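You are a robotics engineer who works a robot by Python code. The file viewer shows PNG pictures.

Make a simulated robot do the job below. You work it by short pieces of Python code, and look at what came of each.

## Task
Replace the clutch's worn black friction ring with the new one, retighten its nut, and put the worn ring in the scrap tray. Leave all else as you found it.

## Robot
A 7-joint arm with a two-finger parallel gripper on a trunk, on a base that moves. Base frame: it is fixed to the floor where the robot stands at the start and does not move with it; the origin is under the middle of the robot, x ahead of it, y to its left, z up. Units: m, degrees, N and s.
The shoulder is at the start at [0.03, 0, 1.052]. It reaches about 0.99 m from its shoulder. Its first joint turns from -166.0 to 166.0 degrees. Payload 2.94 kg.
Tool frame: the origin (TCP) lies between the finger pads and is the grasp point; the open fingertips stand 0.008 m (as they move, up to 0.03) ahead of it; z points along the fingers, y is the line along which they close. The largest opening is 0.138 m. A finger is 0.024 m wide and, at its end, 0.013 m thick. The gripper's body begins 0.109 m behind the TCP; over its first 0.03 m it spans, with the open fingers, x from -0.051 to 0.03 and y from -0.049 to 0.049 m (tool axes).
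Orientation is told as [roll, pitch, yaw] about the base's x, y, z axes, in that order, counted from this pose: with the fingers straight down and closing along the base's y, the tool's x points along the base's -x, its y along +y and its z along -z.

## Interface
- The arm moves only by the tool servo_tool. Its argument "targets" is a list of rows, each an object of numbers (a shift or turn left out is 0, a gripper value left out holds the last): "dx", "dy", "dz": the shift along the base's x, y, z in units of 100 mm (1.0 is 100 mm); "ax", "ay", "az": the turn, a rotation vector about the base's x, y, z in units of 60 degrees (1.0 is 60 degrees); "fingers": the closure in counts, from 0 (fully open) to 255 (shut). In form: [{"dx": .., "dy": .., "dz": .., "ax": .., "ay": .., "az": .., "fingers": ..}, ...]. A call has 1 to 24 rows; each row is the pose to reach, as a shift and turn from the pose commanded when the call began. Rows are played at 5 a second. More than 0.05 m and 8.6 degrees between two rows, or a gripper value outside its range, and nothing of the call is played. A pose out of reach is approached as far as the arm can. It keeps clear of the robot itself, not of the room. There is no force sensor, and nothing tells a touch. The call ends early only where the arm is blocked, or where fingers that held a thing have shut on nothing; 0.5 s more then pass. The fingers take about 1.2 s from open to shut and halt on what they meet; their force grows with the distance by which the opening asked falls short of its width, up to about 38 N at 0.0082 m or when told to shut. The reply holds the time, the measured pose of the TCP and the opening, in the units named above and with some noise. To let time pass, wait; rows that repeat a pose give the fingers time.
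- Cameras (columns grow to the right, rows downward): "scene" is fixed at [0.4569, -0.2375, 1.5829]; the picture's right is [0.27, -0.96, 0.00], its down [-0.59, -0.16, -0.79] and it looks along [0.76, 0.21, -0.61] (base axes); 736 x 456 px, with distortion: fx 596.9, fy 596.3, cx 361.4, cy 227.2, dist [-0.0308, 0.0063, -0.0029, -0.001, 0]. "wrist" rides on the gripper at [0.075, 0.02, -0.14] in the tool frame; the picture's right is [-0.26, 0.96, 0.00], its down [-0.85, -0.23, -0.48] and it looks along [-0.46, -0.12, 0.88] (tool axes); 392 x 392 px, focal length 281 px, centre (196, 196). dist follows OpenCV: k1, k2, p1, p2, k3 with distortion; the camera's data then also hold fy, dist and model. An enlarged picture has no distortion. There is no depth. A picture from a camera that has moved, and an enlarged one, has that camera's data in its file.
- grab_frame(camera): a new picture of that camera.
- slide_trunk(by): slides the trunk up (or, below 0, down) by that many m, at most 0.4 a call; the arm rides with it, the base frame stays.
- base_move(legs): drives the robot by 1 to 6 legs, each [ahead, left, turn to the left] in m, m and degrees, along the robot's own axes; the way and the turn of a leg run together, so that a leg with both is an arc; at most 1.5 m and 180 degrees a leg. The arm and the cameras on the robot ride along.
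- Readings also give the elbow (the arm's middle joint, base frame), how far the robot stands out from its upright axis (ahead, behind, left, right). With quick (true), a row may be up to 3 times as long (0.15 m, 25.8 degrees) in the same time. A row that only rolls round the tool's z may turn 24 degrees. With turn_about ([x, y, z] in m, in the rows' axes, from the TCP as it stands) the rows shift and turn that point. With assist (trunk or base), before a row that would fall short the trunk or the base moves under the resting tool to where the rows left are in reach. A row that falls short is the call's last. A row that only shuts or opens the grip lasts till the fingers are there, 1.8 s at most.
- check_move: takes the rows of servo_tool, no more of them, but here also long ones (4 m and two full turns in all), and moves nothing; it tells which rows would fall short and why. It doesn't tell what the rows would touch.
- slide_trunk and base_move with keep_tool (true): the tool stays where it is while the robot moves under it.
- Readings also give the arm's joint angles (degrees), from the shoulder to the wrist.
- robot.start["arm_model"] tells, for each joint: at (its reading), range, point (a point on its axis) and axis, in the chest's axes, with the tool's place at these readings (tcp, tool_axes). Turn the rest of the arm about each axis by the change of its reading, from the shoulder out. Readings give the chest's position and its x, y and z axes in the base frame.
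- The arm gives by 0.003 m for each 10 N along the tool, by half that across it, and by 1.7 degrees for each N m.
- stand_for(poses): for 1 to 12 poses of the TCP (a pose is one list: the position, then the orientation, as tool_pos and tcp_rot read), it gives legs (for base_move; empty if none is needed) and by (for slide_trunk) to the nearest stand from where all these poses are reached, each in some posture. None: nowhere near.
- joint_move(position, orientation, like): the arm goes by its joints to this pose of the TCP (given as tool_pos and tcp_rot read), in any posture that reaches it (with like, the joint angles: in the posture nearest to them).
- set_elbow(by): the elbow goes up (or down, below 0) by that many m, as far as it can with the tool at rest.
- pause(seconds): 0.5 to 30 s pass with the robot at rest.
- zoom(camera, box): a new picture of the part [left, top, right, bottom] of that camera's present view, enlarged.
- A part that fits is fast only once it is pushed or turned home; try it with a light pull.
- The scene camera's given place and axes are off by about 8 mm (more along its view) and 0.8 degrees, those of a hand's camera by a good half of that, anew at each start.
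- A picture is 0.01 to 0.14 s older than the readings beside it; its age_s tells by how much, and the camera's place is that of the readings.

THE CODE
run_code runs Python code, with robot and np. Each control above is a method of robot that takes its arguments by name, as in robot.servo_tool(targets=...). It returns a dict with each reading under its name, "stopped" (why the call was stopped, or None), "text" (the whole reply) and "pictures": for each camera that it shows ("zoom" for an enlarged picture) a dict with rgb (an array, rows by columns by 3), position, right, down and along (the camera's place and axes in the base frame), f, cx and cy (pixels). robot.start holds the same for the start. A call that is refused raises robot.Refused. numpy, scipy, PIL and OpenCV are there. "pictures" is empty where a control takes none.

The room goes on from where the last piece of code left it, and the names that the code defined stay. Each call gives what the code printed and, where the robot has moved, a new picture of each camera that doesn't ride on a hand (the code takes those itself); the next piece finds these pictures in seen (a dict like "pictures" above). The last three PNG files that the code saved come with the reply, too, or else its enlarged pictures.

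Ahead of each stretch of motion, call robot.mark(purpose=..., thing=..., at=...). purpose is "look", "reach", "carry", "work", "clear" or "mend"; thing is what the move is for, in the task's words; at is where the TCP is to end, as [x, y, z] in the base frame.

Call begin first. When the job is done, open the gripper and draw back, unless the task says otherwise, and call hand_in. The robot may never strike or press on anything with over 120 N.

Request:
begin()

```text
The code runs in /workdir/runs/start0.
clock: 0.0
tool_pos: [0.43, -0.0449, 1.117]
tcp_rot: [0.0, 0.0, 0.0]
grip_width: 0.1379
joint angles: [-7.0, 2.9, -14.0, 96.1, 0.7, 81.1, -7.1]
elbow: [0.0817, -0.0026, 1.4102]
trunk travel left (down, up): [-0.273, 0.181]
robot x, y, heading: [0.0026, -0.0022, -0.0]
stands out: [0.481, 0.283, 0.283, 0.283]
chest position: [-0.0, 0.0001, 1.0519]
chest axes: [[1.0, 0.0, 0.0], [0.0, 1.0, 0.0], [0.0, 0.0, 1.0]]
at 0 s; pictures: scene
```

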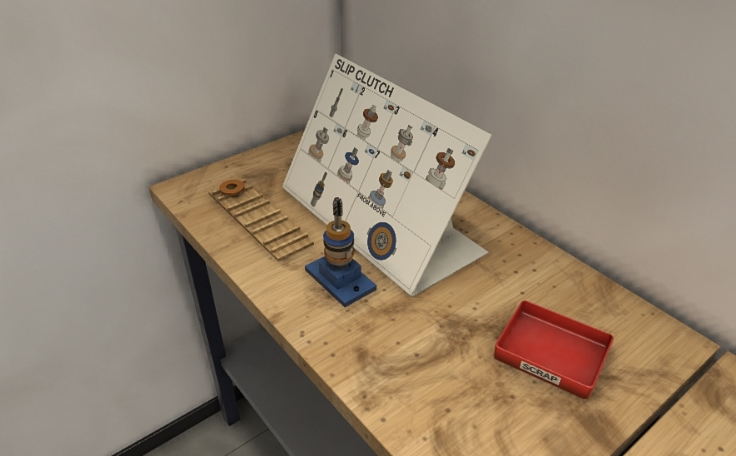

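```python
from PIL import Image
print({k:v for k,v in robot.start.items() if k not in('pictures',)})
def sv(p,n): Image.fromarray(np.asarray(p['rgb']).astype('uint8')).save(n)
z1=robot.zoom(camera='scene',box=[270,45,500,300]); sv(z1['pictures']['zoom'],'z1.png')
z2=robot.zoom(camera='scene',box=[285,190,405,310]); sv(z2['pictures']['zoom'],'z2.png')
z3=robot.zoom(camera='scene',box=[200,160,320,280]); sv(z3['pictures']['zoom'],'z3.png')
print({k:(v if k!='rgb' else v.shape) for k,v in z1['pictures']['zoom'].items()})
print({k:(v if k!='rgb' else v.shape) for k,v in robot.start['pictures']['scene'].items()})
```

```text
{'stopped': None, 'text': 'clock: 0.0\ntool_pos: [0.43, -0.0449, 1.117]\ntcp_rot: [0.0, 0.0, 0.0]\ngrip_width: 0.1379\njoint angles: [-7.0, 2.9, -14.0, 96.1, 0.7, 81.1, -7.1]\nelbow: [0.0817, -0.0026, 1.4102]\ntrunk travel left (down, up): [-0.273, 0.181]\nrobot x, y, heading: [0.0026, -0.0022, -0.0]\nstands out: [0.481, 0.283, 0.283, 0.283]\nchest position: [-0.0, 0.0001, 1.0519]\nchest axes: [[1.0, 0.0, 0.0], [0.0, 1.0, 0.0], [0.0, 0.0, 1.0]]', 'clock': 0.0, 'tool_pos': [0.43, -0.0449, 1.117], 'tcp_rot': [0.0, 0.0, 0.0], 'grip_width': 0.1379, 'joint angles': [-7.0, 2.9, -14.0, 96.1, 0.7, 81.1, -7.1], 'elbow': [0.0817, -0.0026, 1.4102], 'trunk travel left (down, up)': [-0.273, 0.181], 'robot x, y, heading': [0.0026, -0.0022, -0.0], 'stands out': [0.481, 0.283, 0.283, 0.283], 'chest position': [-0.0, 0.0001, 1.0519], 'chest axes': [[1.0, 0.0, 0.0], [0.0, 1.0, 0.0], [0.0, 0.0, 1.0]], 'arm_model': {'at': [-6.98, 2.86, -14.03, 96.14, 0.71, 81.08, -7.14], 'range': [[-164.0, 164.0], [-84.0, 118.0], [-147.0, 147.0], [2.0, 147.0], [-164.0, 164.0], [-115.0, 115.0], [-172.0, 172.0]], 'point': [[0.03, 0.0, -0.14], [0.03, 0.0, 0.0], [0.0354, 0.0007, 0.1079], [0.0817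, -0.002, 0.3579], [0.1968, -0.016, 0.3743], [0.4301, -0.0453, 0.3374], [0.4301, -0.0453, 0.2674]], 'axis': [[0.0, 0.0, -1.0], [-0.1215, 0.9926, 0.0], [0.0495, 0.0061, 0.9988], [0.1225, 0.9924, -0.0121], [0.9802, -0.1229, -0.155], [0.1244, 0.9922, 0.0001], [0.0001, 0.0001, -1.0]], 'slides': [False, False, False, False, False, False, False], 'tcp': [0.4301, -0.0453, 0.0654], 'tool_axes': [[-1.0, 0.0001, -0.0001], [0.0001, 1.0, 0.0001], [0.0001, 0.0001, -1.0]]}}
{'position': array([ 0.4569, -0.2375,  1.5829]), 'right': array([ 0.2675, -0.9635,  0.    ]), 'down': array([-0.5898, -0.1638, -0.7907]), 'along': array([ 0.7619,  0.2116, -0.6121]), 'f': 1059.9, 'cx': 325.7, 'cy': 324.3, 'age_s': 0.016, 'rgb': (454, 736, 3)}
{'position': array([ 0.4569, -0.2375,  1.5829]), 'right': array([ 0.2675, -0.9635,  0.    ]), 'down': array([-0.5898, -0.1638, -0.7907]), 'along': array([ 0.7619,  0.2116, -0.6121]), 'f': 596.9, 'cx': 361.4, 'cy': 227.2, 'fy': 596.3, 'dist': array([-0.0308,  0.0063, -0.0029, -0.001 ,  0.    ]), 'model': 'radial', 'age_s': 0.016, 'rgb': (456, 736, 3)}
at 0 s; pictures: z1.png, z2.png, z3.png
```

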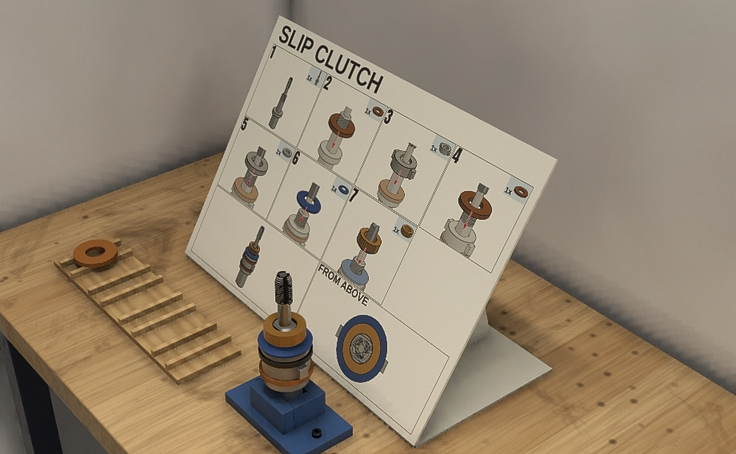

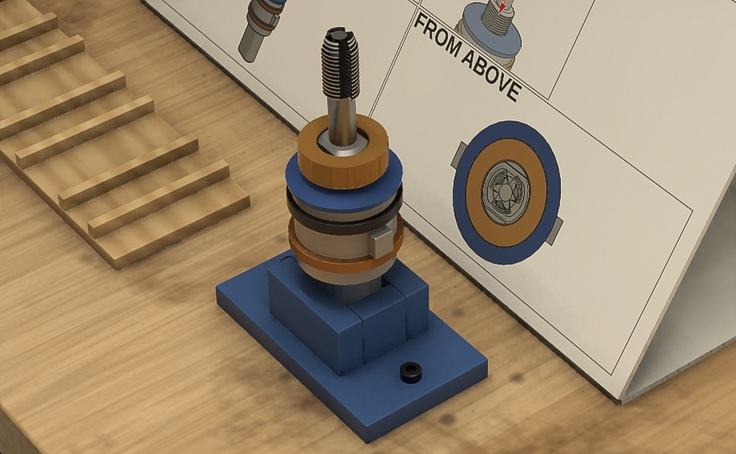

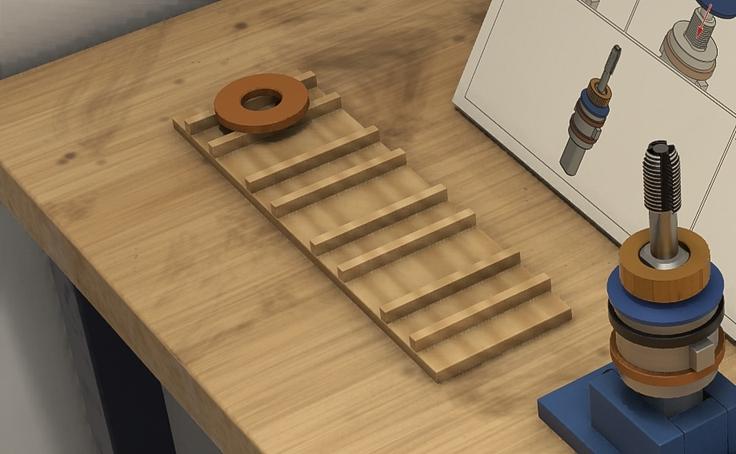

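```python
def zm(box,n,cam='scene'):
    p=robot.zoom(camera=cam,box=box)['pictures']['zoom']; sv(p,n); return p
a=zm([310,65,420,145],'z1.png'); b=zm([380,110,485,200],'z2.png'); c=zm([295,115,420,215],'z3.png')
```

```text
at 0 s; pictures: z1.png, z2.png, z3.png
```

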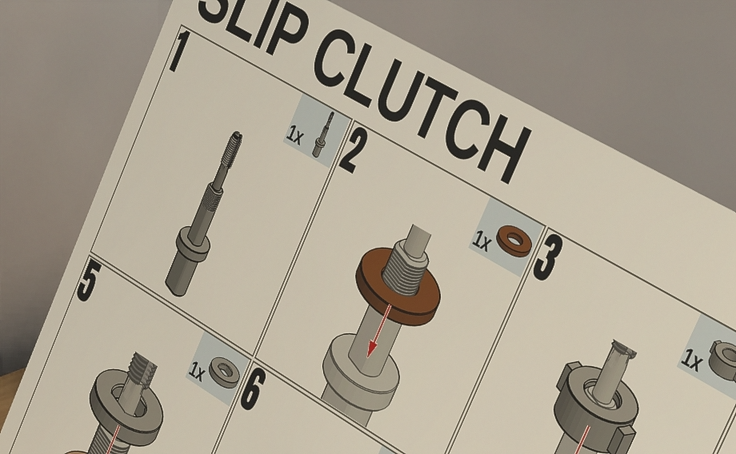

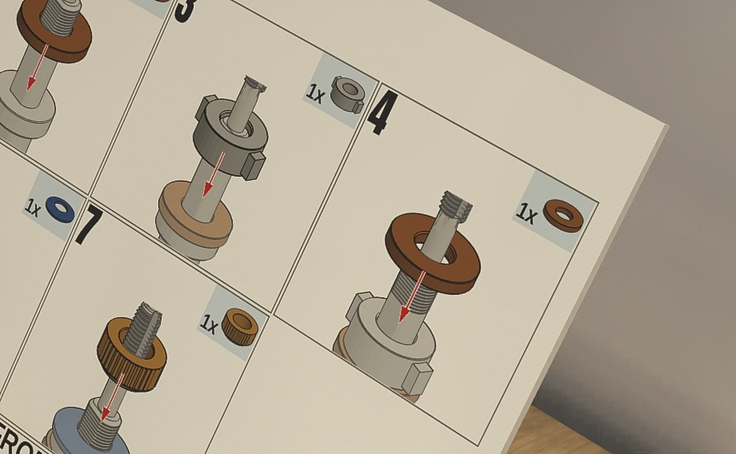

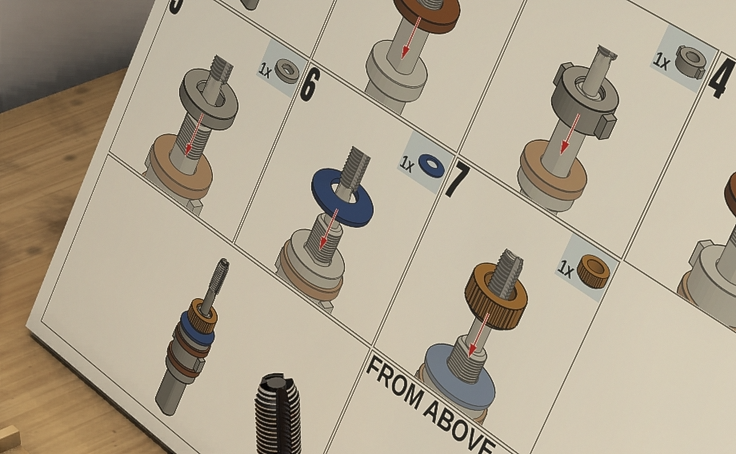

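```python
a=zm([300,192,380,252],'z1.png'); b=zm([300,225,380,285],'z2.png')
w=robot.grab_frame(camera='wrist')['pictures']['wrist']; sv(w,'w.png')
print({k:(v if k!='rgb' else v.shape) for k,v in w.items()})
print({k:(v if k!='rgb' else v.shape) for k,v in a.items()})
print({k:(v if k!='rgb' else v.shape) for k,v in b.items()})
```

```text
{'position': array([ 0.3533, -0.026 ,  1.2574]), 'right': array([ 0.2618,  0.9651, -0.0014]), 'down': array([ 0.849 , -0.2297,  0.4758]), 'along': array([ 0.4589, -0.1257, -0.8796]), 'f': 281.3, 'cx': 196.0, 'cy': 196.0, 'age_s': 0.02, 'rgb': (392, 392, 3)}
{'position': array([ 0.4569, -0.2375,  1.5829]), 'right': array([ 0.2675, -0.9635,  0.    ]), 'down': array([-0.5898, -0.1638, -0.7907]), 'along': array([ 0.7619,  0.2116, -0.6121]), 'f': 4517.8, 'cx': 530.1, 'cy': 266.2, 'age_s': 0.016, 'rgb': (454, 736, 3)}
{'position': array([ 0.4569, -0.2375,  1.5829]), 'right': array([ 0.2675, -0.9635,  0.    ]), 'down': array([-0.5898, -0.1638, -0.7907]), 'along': array([ 0.7619,  0.2116, -0.6121]), 'f': 4511.6, 'cx': 529.9, 'cy': 16.3, 'age_s': 0.016, 'rgb': (454, 736, 3)}
at 0 s; pictures: z1.png, z2.png, w.png
```

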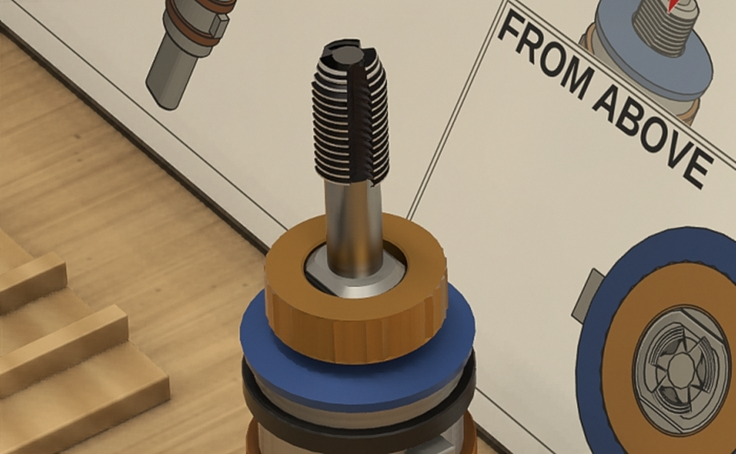

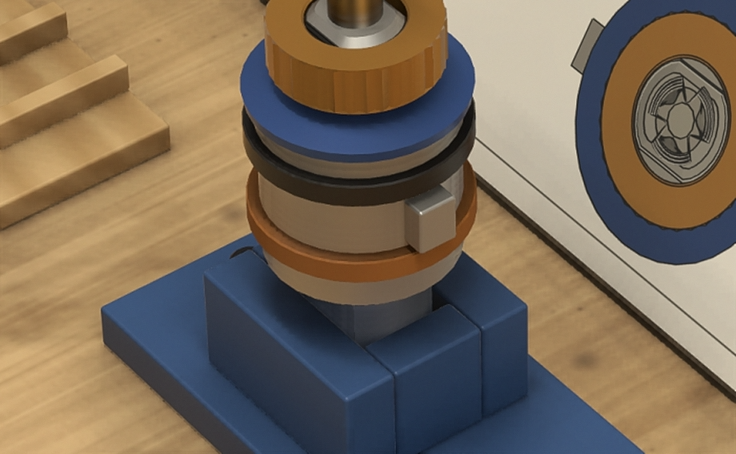

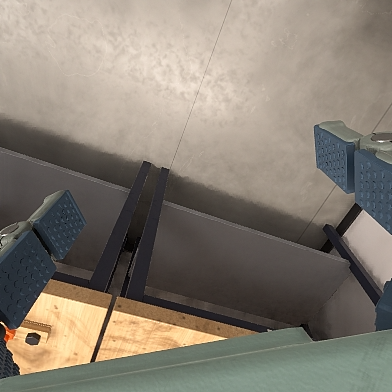

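```python
import cv2
S0=robot.start['pictures']['scene']
def ray(p,u,v):
    if 'dist' in p and p.get('dist') is not None:
        K=np.array([[p['f'],0,p['cx']],[0,p.get('fy',p['f']),p['cy']],[0,0,1]])
        x,y=cv2.undistortPoints(np.array([[[u,v]]],float),K,np.array(p['dist']))[0,0]
    else: x=(u-p['cx'])/p['f']; y=(v-p['cy'])/p['f']
    d=np.array(p['along'])+x*np.array(p['right'])+y*np.array(p['down'])
    return np.array(p['position'],float),d/np.linalg.norm(d)
def onz(p,u,v,z):
    o,d=ray(p,u,v); return o+d*(z-o[2])/d[2]
def proj(p,P):
    q=np.asarray(P,float)-np.array(p['position']); 
    x=q@np.array(p['right']); y=q@np.array(p['down']); z=q@np.array(p['along'])
    x=x/z;y=y/z
    if p.get('dist') is not None:
        k1,k2,p1,p2,k3=p['dist']; r2=x*x+y*y; f=1+k1*r2+k2*r2*r2
        x,y=x*f+2*p1*x*y+p2*(r2+2*x*x), y*f+p1*(r2+2*y*y)+2*p2*x*y
    return np.stack([p['cx']+p['f']*x,p['cy']+p.get('fy',p['f'])*y],-1)
W0=w
for z in [0.7,0.75,0.8,0.85,0.9,0.95]:
    print(z)
    print(' scene front',onz(S0,151,187,z).round(3),onz(S0,389,455,z).round(3),' seam',onz(S0,720,349,z).round(3),onz(S0,617,455,z).round(3))
    print(' wrist front',onz(w,52,280,z).round(3),onz(w,255,331,z).round(3),' seam',onz(w,114,296,z).round(3),onz(w,93,361,z).round(3))
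wz=zm([0,250,300,392],'wz.png','wrist')
zm([355,210,410,270],'z1.png'); zm([305,118,350,165],'z2.png')
```

```text
0.7
 scene front [1.574 0.652 0.7  ] [ 0.984 -0.138  0.7  ]  seam [ 1.368 -0.704  0.7  ] [ 1.081 -0.497  0.7  ]
 wrist front [ 0.791 -0.547  0.7  ] [ 1.141 -0.055  0.7  ]  seam [ 0.891 -0.41   0.7  ] [ 1.153 -0.596  0.7  ]
0.75
 scene front [1.51  0.602 0.75 ] [ 0.954 -0.143  0.75 ]  seam [ 1.317 -0.677  0.75 ] [ 1.045 -0.482  0.75 ]
 wrist front [ 0.752 -0.5    0.75 ] [ 1.071 -0.052  0.75 ]  seam [ 0.842 -0.375  0.75 ] [ 1.081 -0.545  0.75 ]
0.8
 scene front [1.447 0.551 0.8  ] [ 0.924 -0.149  0.8  ]  seam [ 1.265 -0.651  0.8  ] [ 1.01  -0.468  0.8  ]
 wrist front [ 0.712 -0.453  0.8  ] [ 1.   -0.05  0.8 ]  seam [ 0.794 -0.341  0.8  ] [ 1.01  -0.494  0.8  ]
0.85
 scene front [1.384 0.501 0.85 ] [ 0.894 -0.155  0.85 ]  seam [ 1.214 -0.624  0.85 ] [ 0.975 -0.453  0.85 ]
 wrist front [ 0.673 -0.407  0.85 ] [ 0.929 -0.047  0.85 ]  seam [ 0.746 -0.306  0.85 ] [ 0.938 -0.443  0.85 ]
0.9
 scene front [1.321 0.45  0.9  ] [ 0.865 -0.16   0.9  ]  seam [ 1.162 -0.598  0.9  ] [ 0.939 -0.438  0.9  ]
 wrist front [ 0.634 -0.36   0.9  ] [ 0.859 -0.044  0.9  ]  seam [ 0.698 -0.272  0.9  ] [ 0.866 -0.392  0.9  ]
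0.95
 scene front [1.257 0.4   0.95 ] [ 0.835 -0.166  0.95 ]  seam [ 1.11  -0.572  0.95 ] [ 0.904 -0.424  0.95 ]
 wrist front [ 0.595 -0.313  0.95 ] [ 0.788 -0.042  0.95 ]  seam [ 0.65  -0.238  0.95 ] [ 0.794 -0.34   0.95 ]
at 0 s; pictures: wz.png, z1.png, z2.png
```

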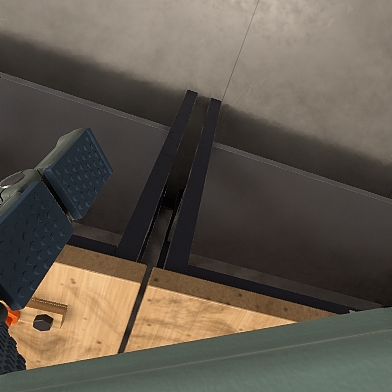

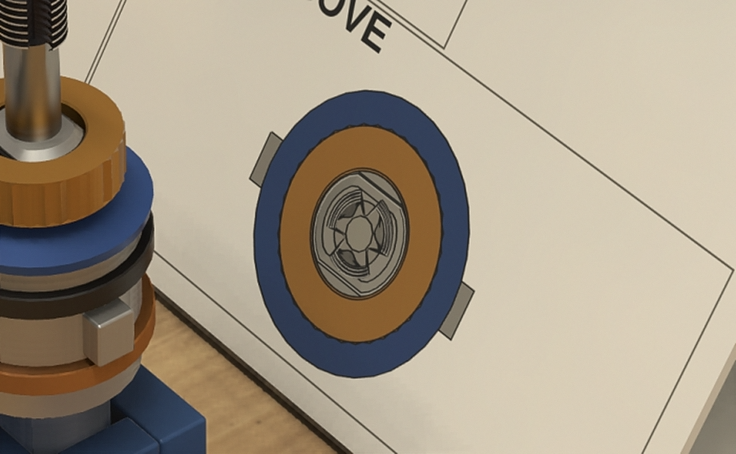

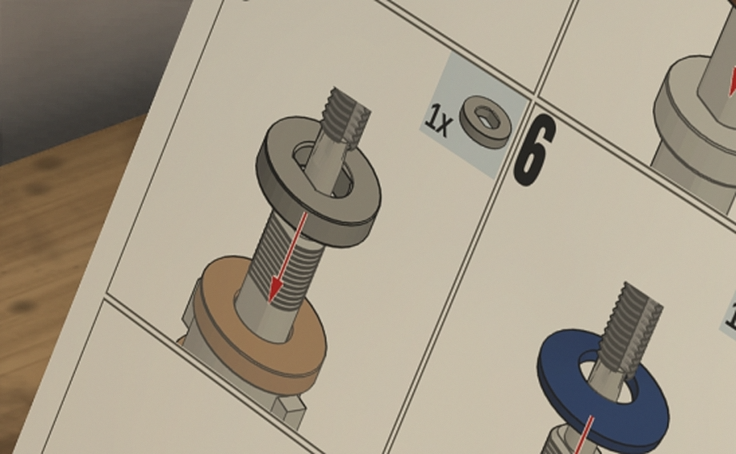

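```python
for z in [0.82,0.84,0.86,0.88,0.9]:
    A=onz(S0,151,187,z);B=onz(S0,389,455,z); t=(A-B)/np.linalg.norm(A-B); n=np.array([t[1],-t[0],0])
    print(z,np.degrees(np.arctan2(n[1],n[0])).round(1),(A@n).round(3),[ (onz(wz,u,v,z)@n).round(3) for u,v in [(55,263),(141,283),(150,286),(280,324)]])
p=zm([285,190,405,310],'z2.png')
z=0.86
pts=[(217,303),(367,443),(488,376)]
P=[onz(p,u,v,z) for u,v in pts]; print(P,(P[0]+P[2])/2,np.linalg.norm(P[0]-P[1]),np.linalg.norm(P[2]-P[1]))
C=(P[0]+P[2])/2
A=onz(S0,151,187,z);B=onz(S0,389,455,z); t=(A-B)/np.linalg.norm(A-B); n=np.array([t[1],-t[0],0])
def nt(P): return np.array([P@n,P@t,P[2]]).round(4)
print('edge',nt(A),nt(B),'clutch',nt(C),[nt(q) for q in P])
print('card',nt(onz(S0,283,188,z)),nt(onz(S0,413,295,z)))
print('ring',nt(onz(S0,232,186,z+.018)),'tray',[nt(onz(S0,u,v,z+.03)) for u,v in [(524,300),(614,335),(591,389),(495,345)]])
print('rack',[nt(onz(S0,u,v,z)) for u,v in [(208,194),(278,261),(313,244)]])
```

```text
0.82 -36.7 0.822 [np.float64(0.866), np.float64(0.861), np.float64(0.863), np.float64(0.874)]
0.84 -36.7 0.813 [np.float64(0.84), np.float64(0.835), np.float64(0.837), np.float64(0.848)]
0.86 -36.7 0.805 [np.float64(0.814), np.float64(0.81), np.float64(0.811), np.float64(0.822)]
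0.88 -36.7 0.797 [np.float64(0.788), np.float64(0.784), np.float64(0.785), np.float64(0.796)]
0.9 -36.7 0.789 [np.float64(0.762), np.float64(0.758), np.float64(0.759), np.float64(0.769)]
[array([1.20691483, 0.07667674, 0.86      ]), array([ 1.13672177, -0.01951898,  0.86      ]), array([ 1.19286773, -0.06087019,  0.86      ])] [1.19989128 0.00790327 0.86      ] 0.11908266576234229 0.06973012157731172
edge [0.8052 1.2137 0.86  ] [0.8052 0.4067 0.86  ] clutch [0.9567 0.7242 0.86  ] [array([0.9212, 0.7835, 0.86  ]), array([0.9225, 0.6645, 0.86  ]), array([0.9922, 0.6649, 0.86  ])]
card [1.0304 1.0349 0.86  ] [1.0329 0.6156 0.86  ]
ring [0.9358 1.0838 0.878 ] tray [array([1.1474, 0.4724, 0.89  ]), array([1.1977, 0.3354, 0.89  ]), array([1.0833, 0.296 , 0.89  ]), array([1.0373, 0.4358, 0.89  ])]
rack [array([0.8915, 1.1133, 0.86  ]), array([0.8956, 0.8351, 0.86  ]), array([0.9745, 0.8367, 0.86  ])]
at 0 s; pictures: z2.png
```

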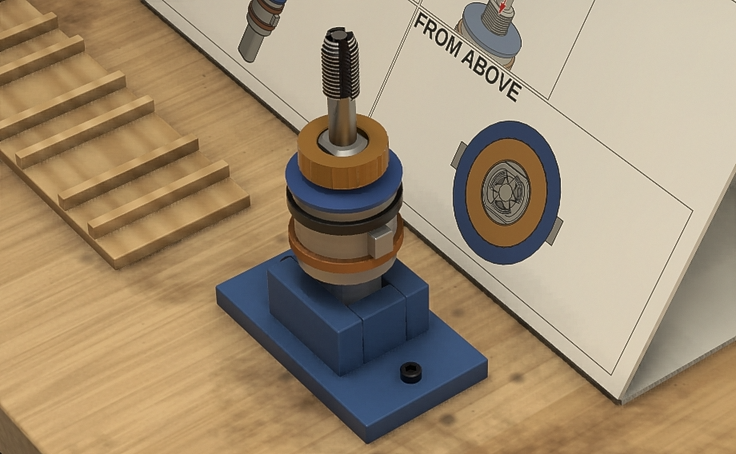

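```python
def height_on_axis(p,u,v,C):
    o,d=ray(p,u,v); s=((C[:2]-o[:2])@d[:2])/(d[:2]@d[:2]); return (o+s*d)
for name,uv in [('tap top',(348,52)),('nut top',(356,264)),('blue rim',(357,333))]:
    print(name,nt(height_on_axis(a,*uv,C)))
for uv,tt in [((335,54),1.035),((491,135),0.616)]:
    o,d=ray(S0,*uv); s=(tt-o@t)/(d@t); print('card top',nt(o+s*d))
goal=0.46*n+0.64*t; th=np.arctan2(n[1],n[0]); print(goal,np.degrees(th))
def Rz(a): return np.array([[np.cos(a),-np.sin(a),0],[np.sin(a),np.cos(a),0],[0,0,1]])
v=Rz(-th/2)@goal/(np.sin(th/2)/(th/2)); print(v)
im=np.ascontiguousarray(W0['rgb']).astype('uint8').copy()
for s in np.linspace(0.01,1,6):
    q=Rz(th*s/2)@v*s*(np.sin(th*s/2)/(th*s/2)); print(nt(q))
    c=np.array([q+0.29*np.array([np.cos(k),np.sin(k),0]) for k in np.linspace(0,6.28,40)])
    cv2.polylines(im,[proj(W0,c).astype(np.int32)],True,(255,0,0),1)
Image.fromarray(im).resize((784,784)).save('w.png')
print('wall foot',nt(onz(S0,160,455,0)),nt(onz(S0,220,412,0)))
```

```text
tap top [0.956  0.7247 1.0351]
nut top [0.9563 0.7245 0.9785]
blue rim [0.9561 0.7246 0.9592]
card top [1.1777 1.035  1.1238]
card top [1.179  0.616  1.1226]
[0.7515002  0.23758672 0.        ] -36.74896359627508
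[0.64936611 0.47038793 0.        ]
[0.0024 0.0076 0.    ]
[0.0601 0.1554 0.    ]
[0.1361 0.2947 0.    ]
[0.2291 0.4232 0.    ]
[0.3377 0.539  0.    ]
[0.46 0.64 0.  ]
wall foot [0.629  1.1985 0.    ] [0.8373 1.2256 0.    ]
at 0 s; pictures: w.png
```

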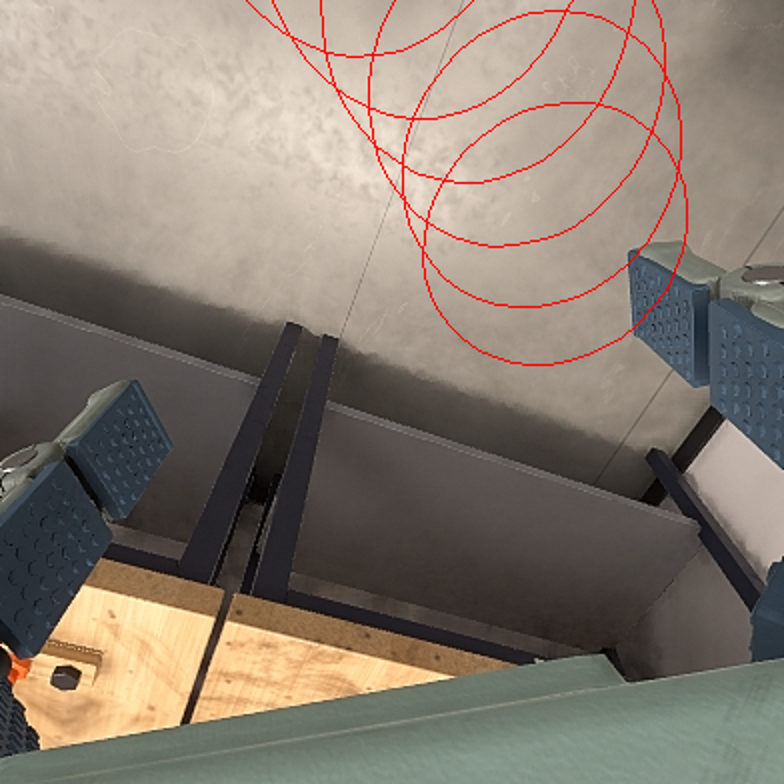

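```python
REF={}
for k,box in dict(top=[300,192,380,252],mid=[300,215,380,275],low=[295,245,385,310],rack1=[200,165,280,225],rack2=[240,205,320,265],tray=[485,290,625,400]).items():
    REF[k]=robot.zoom(camera='scene',box=box)['pictures']['zoom']
endtcp=goal+Rz(th)@np.array([0.43,-0.045,1.117])
robot.mark(purpose='reach',thing="clutch's nut",at=endtcp.round(3).tolist())
r=robot.base_move(legs=[[0.649,0.470,-36.7]])
print(r['text']); print(r['pictures'].keys())
W1=robot.grab_frame(camera='wrist')['pictures']['wrist']; Image.fromarray(W1['rgb']).resize((784,784),Image.BICUBIC).save('w.png')
```

```text
clock: 4.7
tool_pos: [1.0678, -0.059, 1.1178]
tcp_rot: [0.0, 0.1, -37.5]
grip_width: 0.1379
joint angles: [-7.0, 2.9, -14.0, 96.1, 0.7, 81.1, -7.1]
elbow: [0.8187, 0.1883, 1.4114]
trunk travel left (down, up): [-0.273, 0.181]
robot x, y, heading: [0.7541, 0.2372, -37.5]
stands out: [0.481, 0.283, 0.283, 0.283]
chest position: [0.7554, 0.238, 1.0522]
chest axes: [[0.7933, -0.6088, -0.0002], [0.6088, 0.7933, -0.0002], [0.0003, 0.0, 1.0]]
dict_keys([])
at 5 s; pictures: scene, w.png
```

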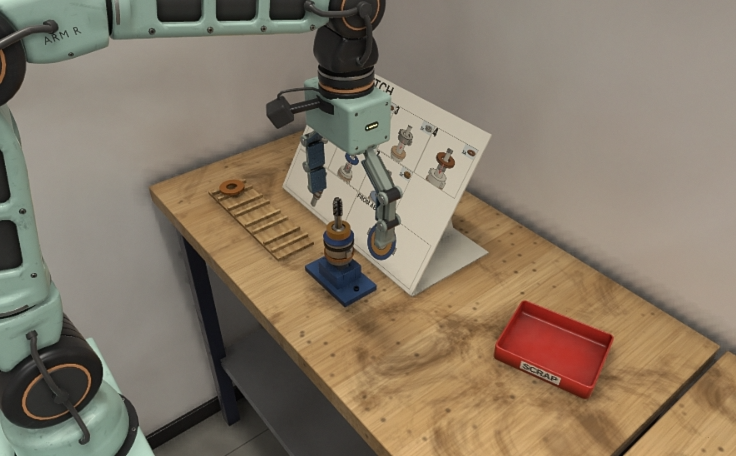

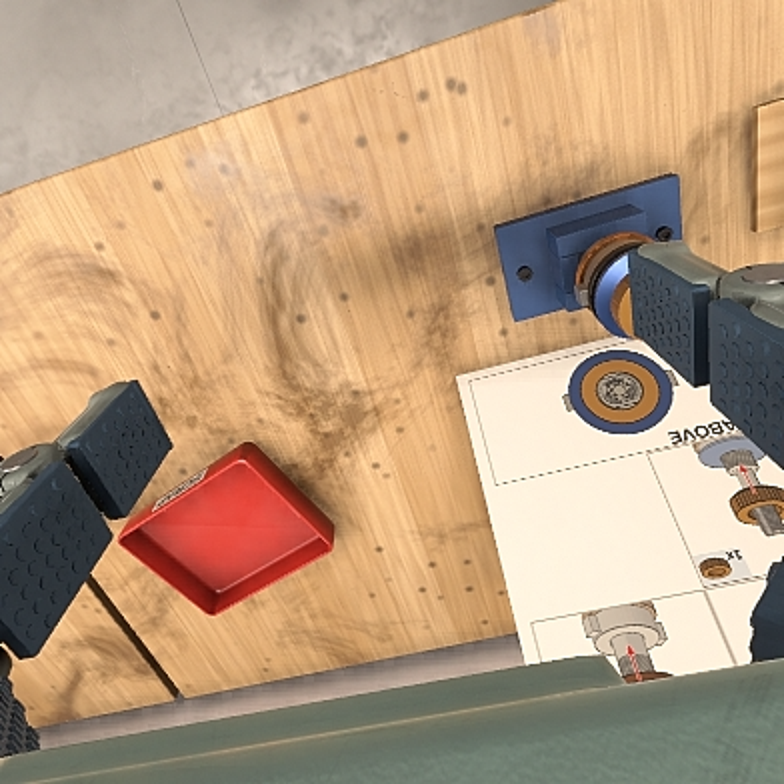

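```python
import time
from scipy.spatial.transform import Rotation as Rot
R0=np.diag([-1.,1,-1])
def rot_of(rpy): return Rot.from_euler('xyz',rpy,degrees=True).as_matrix()@R0
def mosaic(cam,box,scale):
    l,tp,rr,bt=box
    W,H=(392,392) if cam=='wrist' else (736,454)
    f0,cx0,cy0=(281.3,196,196) if cam=='wrist' else (596.9,361.4,227.2)
    tw,th_=W/scale,H/scale
    nx=max(1,int(np.ceil((rr-l-tw)/(tw*0.92)-1e-6))+1); ny=max(1,int(np.ceil((bt-tp-th_)/(th_*0.92)-1e-6))+1)
    F=f0*scale; CX=(cx0-l)*scale; CY=(cy0-tp)*scale
    OW,OH=int((rr-l)*scale),int((bt-tp)*scale)
    acc=np.zeros((OH,OW,3),np.float32); ws=np.zeros((OH,OW),np.float32); ps=[];rs=[]
    for y in np.linspace(tp,max(tp,bt-th_),ny):
        for x in np.linspace(l,max(l,rr-tw),nx):
            r=robot.zoom(camera=cam,box=[int(round(x)),int(round(y)),int(round(x+tw)),int(round(y+th_))]); p=r['pictures']['zoom']; ps.append(p); rs.append(r)
            s=F/p['f']
            # cx,cy taken as measured from the pixel edge
            M=np.array([[s,0,CX-0.5-s*(p['cx']-0.5)],[0,s,CY-0.5-s*(p['cy']-0.5)]])
            h,w_=p['rgb'].shape[:2]
            wt=np.minimum.outer(np.minimum(np.arange(h),np.arange(h)[::-1]),np.minimum(np.arange(w_),np.arange(w_)[::-1])).astype(np.float32)+0.01
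            wt2=cv2.warpAffine(wt,M,(OW,OH)); acc+=cv2.warpAffine(p['rgb'].astype(np.float32),M,(OW,OH),flags=cv2.INTER_CUBIC,borderMode=cv2.BORDER_REPLICATE)*wt2[...,None]; ws+=wt2
    out=dict(rgb=np.clip(acc/np.maximum(ws,1e-6)[...,None],0,255).astype('uint8'),f=F,cx=CX-0.5,cy=CY-0.5,cam=cam)
    while len(rs)<12:
        r=robot.grab_frame(camera=cam); rs.append(r); ps.append(r['pictures'][cam])
    for k in ['position','right','down','along']: out[k]=np.mean([p[k] for p in ps],0)
    out['sd']=np.std([p['position'] for p in ps],0)
    out['rs']=[{k:v for k,v in r.items() if k!='pictures'} for r in rs]
    return out
t0=time.time()
V={}
V['w1']=mosaic('wrist',[0,0,392,392],3); print(time.time()-t0,V['w1']['sd'],V['w1']['rs'][0],V['w1']['rs'][1])
V['s1']=mosaic('scene',[140,60,736,454],3); print(time.time()-t0)
sv(V['w1'],'w.png'); sv(V['s1'],'s.png')
```

```text
7.1934638023376465 [0. 0. 0.] {'stopped': None, 'text': '2.99 times; it has an f, cx and cy of its own', '2.99 times; it has an f, cx and cy of its own': ''} {'stopped': None, 'text': '2.99 times; it has an f, cx and cy of its own', '2.99 times; it has an f, cx and cy of its own': ''}
16.8609619140625
at 5 s; pictures: w.png, s.png
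```

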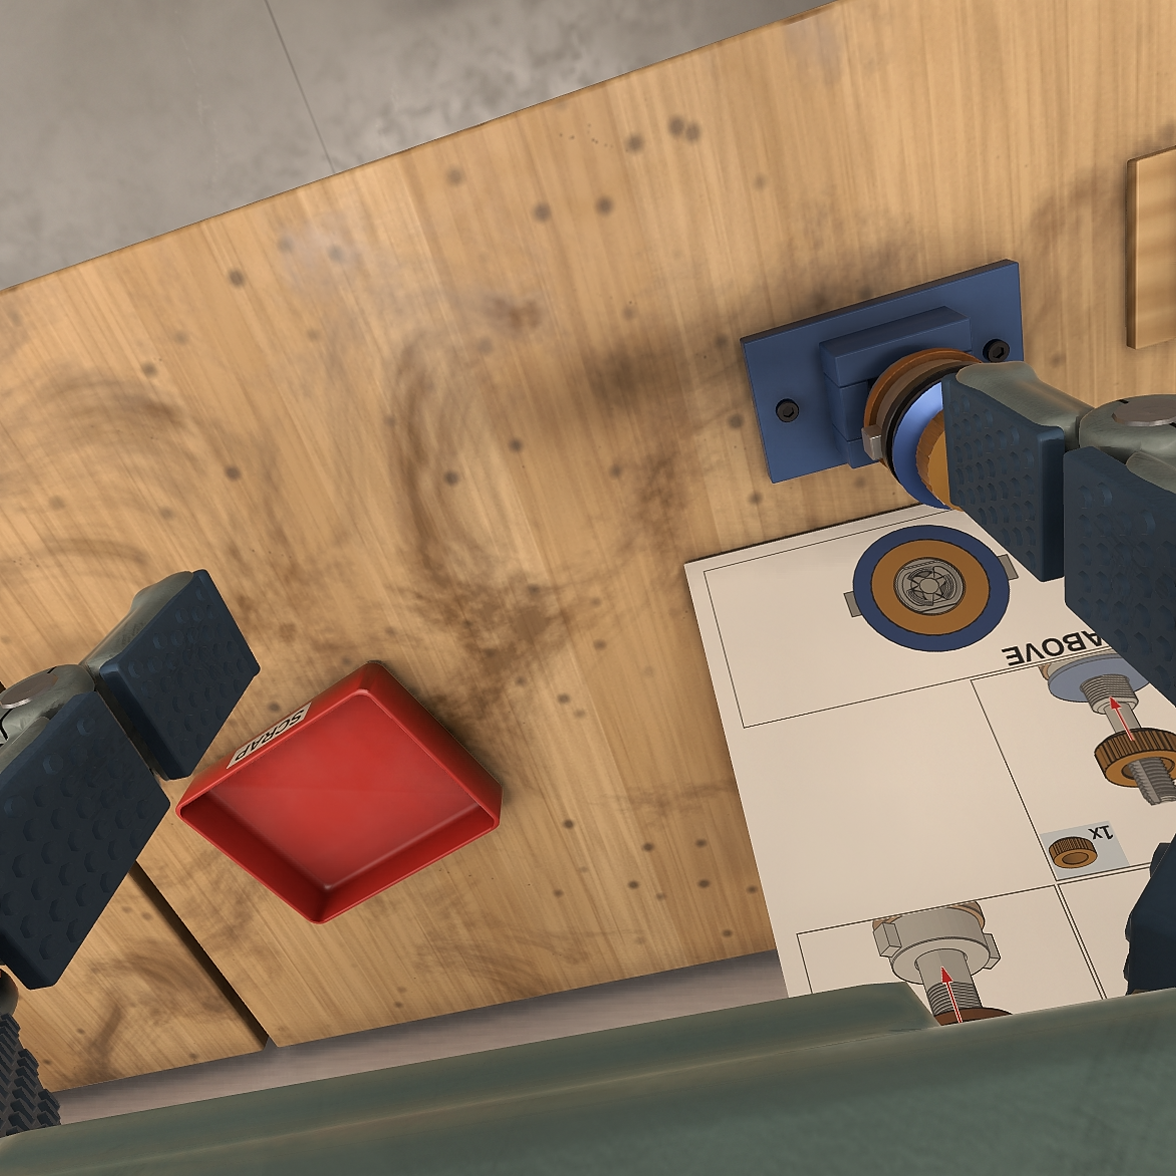

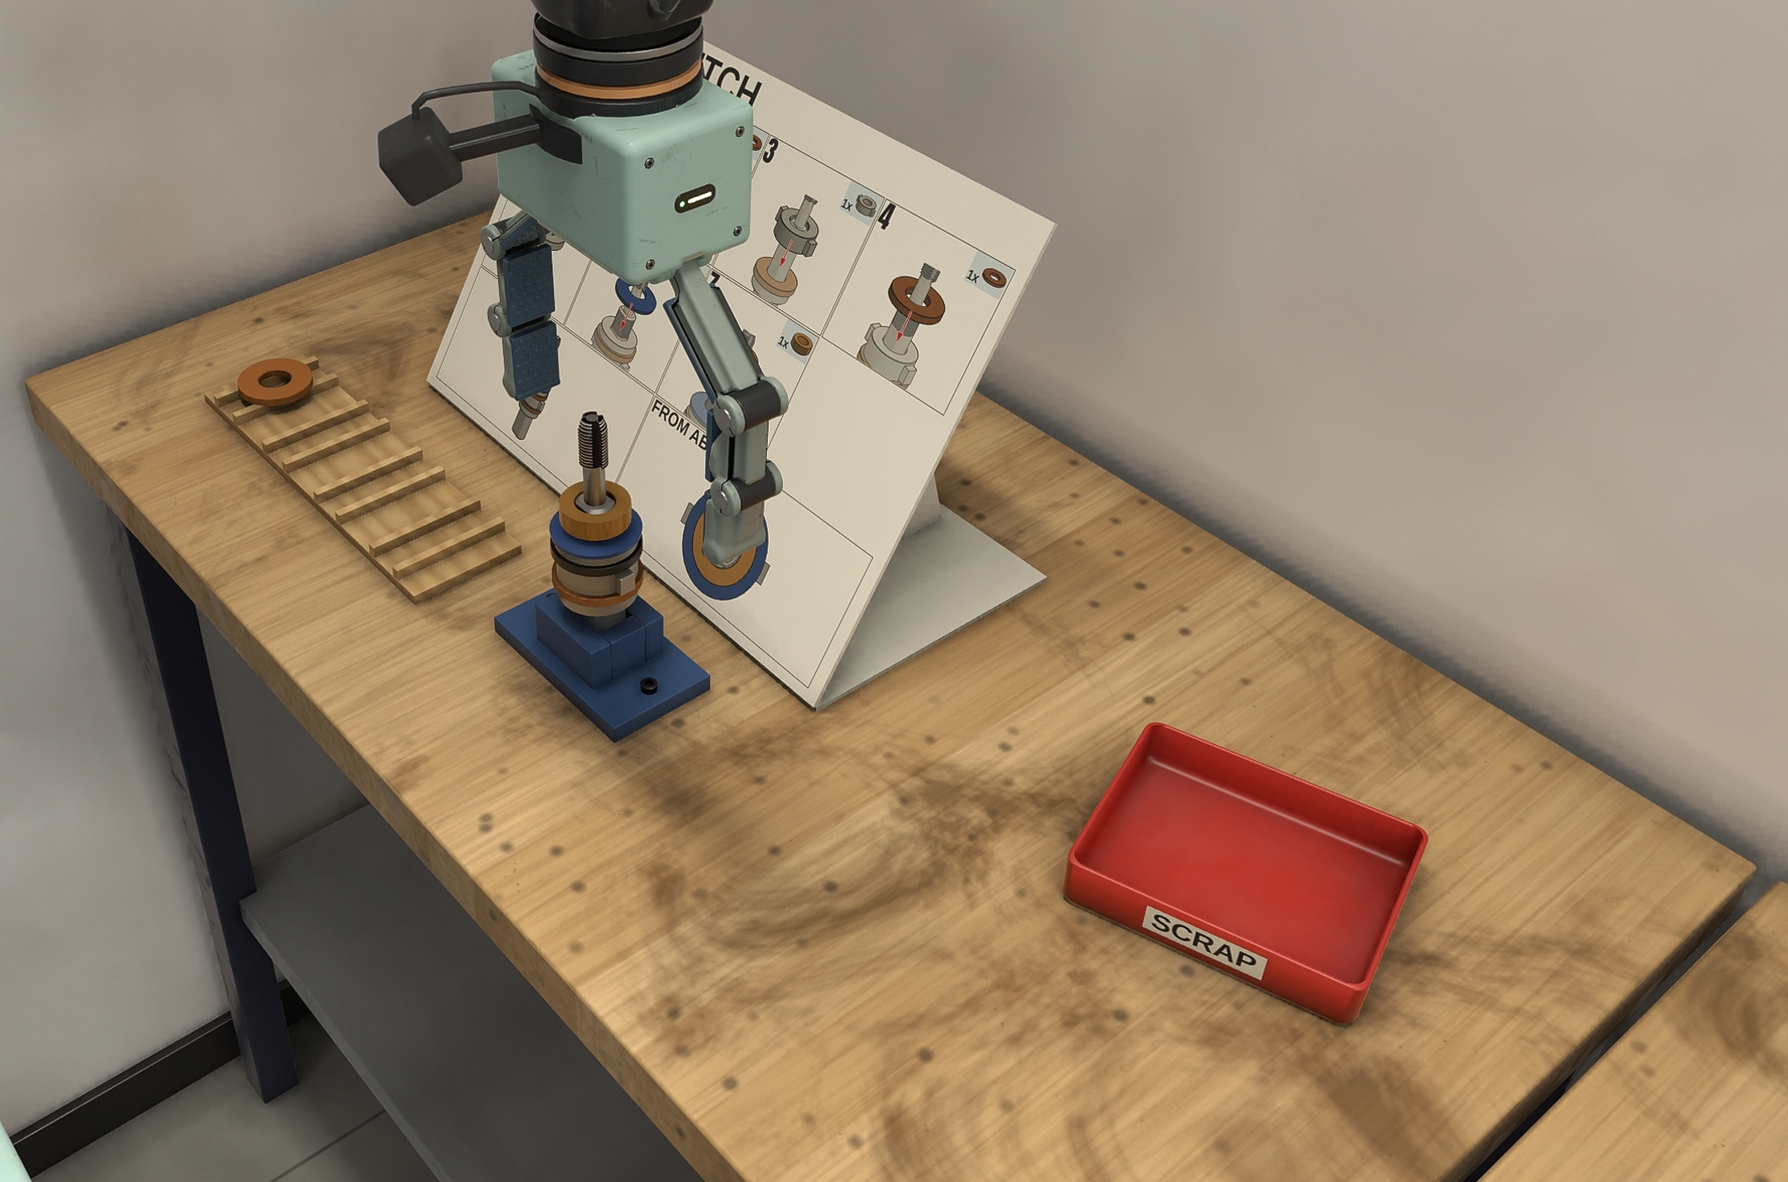

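```python
LOG=[]
last=r
def cam_R(p): return np.stack([p['right'],p['down'],p['along']],1)
def mount(p,r):
    R=rot_of(r['tcp_rot']); return R.T@(np.array(p['position'])-np.array(r['tool_pos'])), R.T@cam_R(p)
print(mount(W0,robot.start)); print(mount(V['w1'],r))
V['w1']['read']={k:v for k,v in r.items() if k!='pictures'}
CMD=dict(p=np.array(r['tool_pos'],float),yaw=-37.5,f=0)
V['w1']['cmd']=dict(CMD)
def play(path,quick=False,show=True):
    """path: list of (pos, yaw, fingers) absolute"""
    global last
    for i in range(0,len(path),24):
        ch=path[i:i+24]; rows=[]
        for P,yw,f in ch:
            d=(np.asarray(P,float)-CMD['p'])*10
            rows.append(dict(dx=float(d[0]),dy=float(d[1]),dz=float(d[2]),az=float((yw-CMD['yaw'])/60),fingers=float(f)))
        r=robot.servo_tool(targets=rows,quick=True) if quick else robot.servo_tool(targets=rows)
        last={k:v for k,v in r.items() if k!='pictures'}
        CMD.update(p=np.asarray(ch[-1][0],float).copy(),yaw=ch[-1][1],f=ch[-1][2])
        LOG.append((dict(CMD),last))
        if r['stopped']:
            print('STOPPED',r['text']); return r
    if show: print('t',r['clock'],'pos',r['tool_pos'],'err mm',((np.array(r['tool_pos'])-CMD['p'])*1000).round(1),'rot',r['tcp_rot'],'cmdyaw',round(CMD['yaw'],1),'f',CMD['f'],'w',r['grip_width'],'j',r['joint angles'],'chest z',r['chest position'][2])
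    return r
def line(P0,y0,f0,P1,y1,f1,N):
    return [(np.asarray(P0)+(np.asarray(P1)-np.asarray(P0))*s,y0+(y1-y0)*s,f0+(f1-f0)*s) for s in np.arange(1,N+1)/N]
def to(P,yw,f,N): return line(CMD['p'],CMD['yaw'],CMD['f'],P,yw,f,N)
def snap(name,scale=3,box=[0,0,392,392]):
    V[name]=mosaic('wrist',box,scale); V[name]['read']=last; V[name]['cmd']=dict(CMD); return V[name]
H=np.array([C[0],C[1],1.085])
mid=CMD['p']+(H-CMD['p'])*0.55
robot.mark(purpose='reach',thing="clutch's nut",at=[1.2,0.008,0.995])
r=play(to(mid,-37.5-75,70,9)); print(r['text'])
sv(snap('w2'),'w.png')
V['s2']=mosaic('scene',[250,120,434,310],4); V['s2']['read']=last; sv(V['s2'],'s.png')
```

```text
(array([ 0.0767,  0.0189, -0.1404]), array([[-0.2618, -0.849 , -0.4589],
       [ 0.9651, -0.2297, -0.1257],
       [ 0.0014, -0.4758,  0.8796]]))
(array([ 0.07400573,  0.01991002, -0.13877105]), array([[-2.63167347e-01, -8.47780219e-01, -4.60508153e-01],
       [ 9.64772415e-01, -2.31041666e-01, -1.26040223e-01],
       [ 4.40687235e-04, -4.77380382e-01,  8.78697600e-01]]))
t 6.9 pos [1.1428, -0.0227, 1.0995] err mm [ 2.3 -0.5 -0.3] rot [-0.2, 0.0, -112.7] cmdyaw -112.5 f 70.0 w 0.1003 j [-15.1, 8.9, -12.9, 92.1, 2.0, 79.5, 77.2] chest z 1.0522
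clock: 6.9
tool_pos: [1.1428, -0.0227, 1.0995]
tcp_rot: [-0.2, 0.0, -112.7]
grip_width: 0.1003
joint angles: [-15.1, 8.9, -12.9, 92.1, 2.0, 79.5, 77.2]
elbow: [0.86, 0.1799, 1.4061]
joints allow a turn about the tool's z of: [100.0, -250.0]
trunk travel left (down, up): [-0.273, 0.181]
robot x, y, heading: [0.7541, 0.2372, -37.5]
stands out: [0.54, 0.283, 0.283, 0.283]
chest position: [0.7552, 0.238, 1.0522]
chest axes: [[0.7933, -0.6089, 0.0], [0.6089, 0.7933, 0.0], [0.0, 0.0, 1.0]]
at 7 s; pictures: scene, w.png, s.png
```

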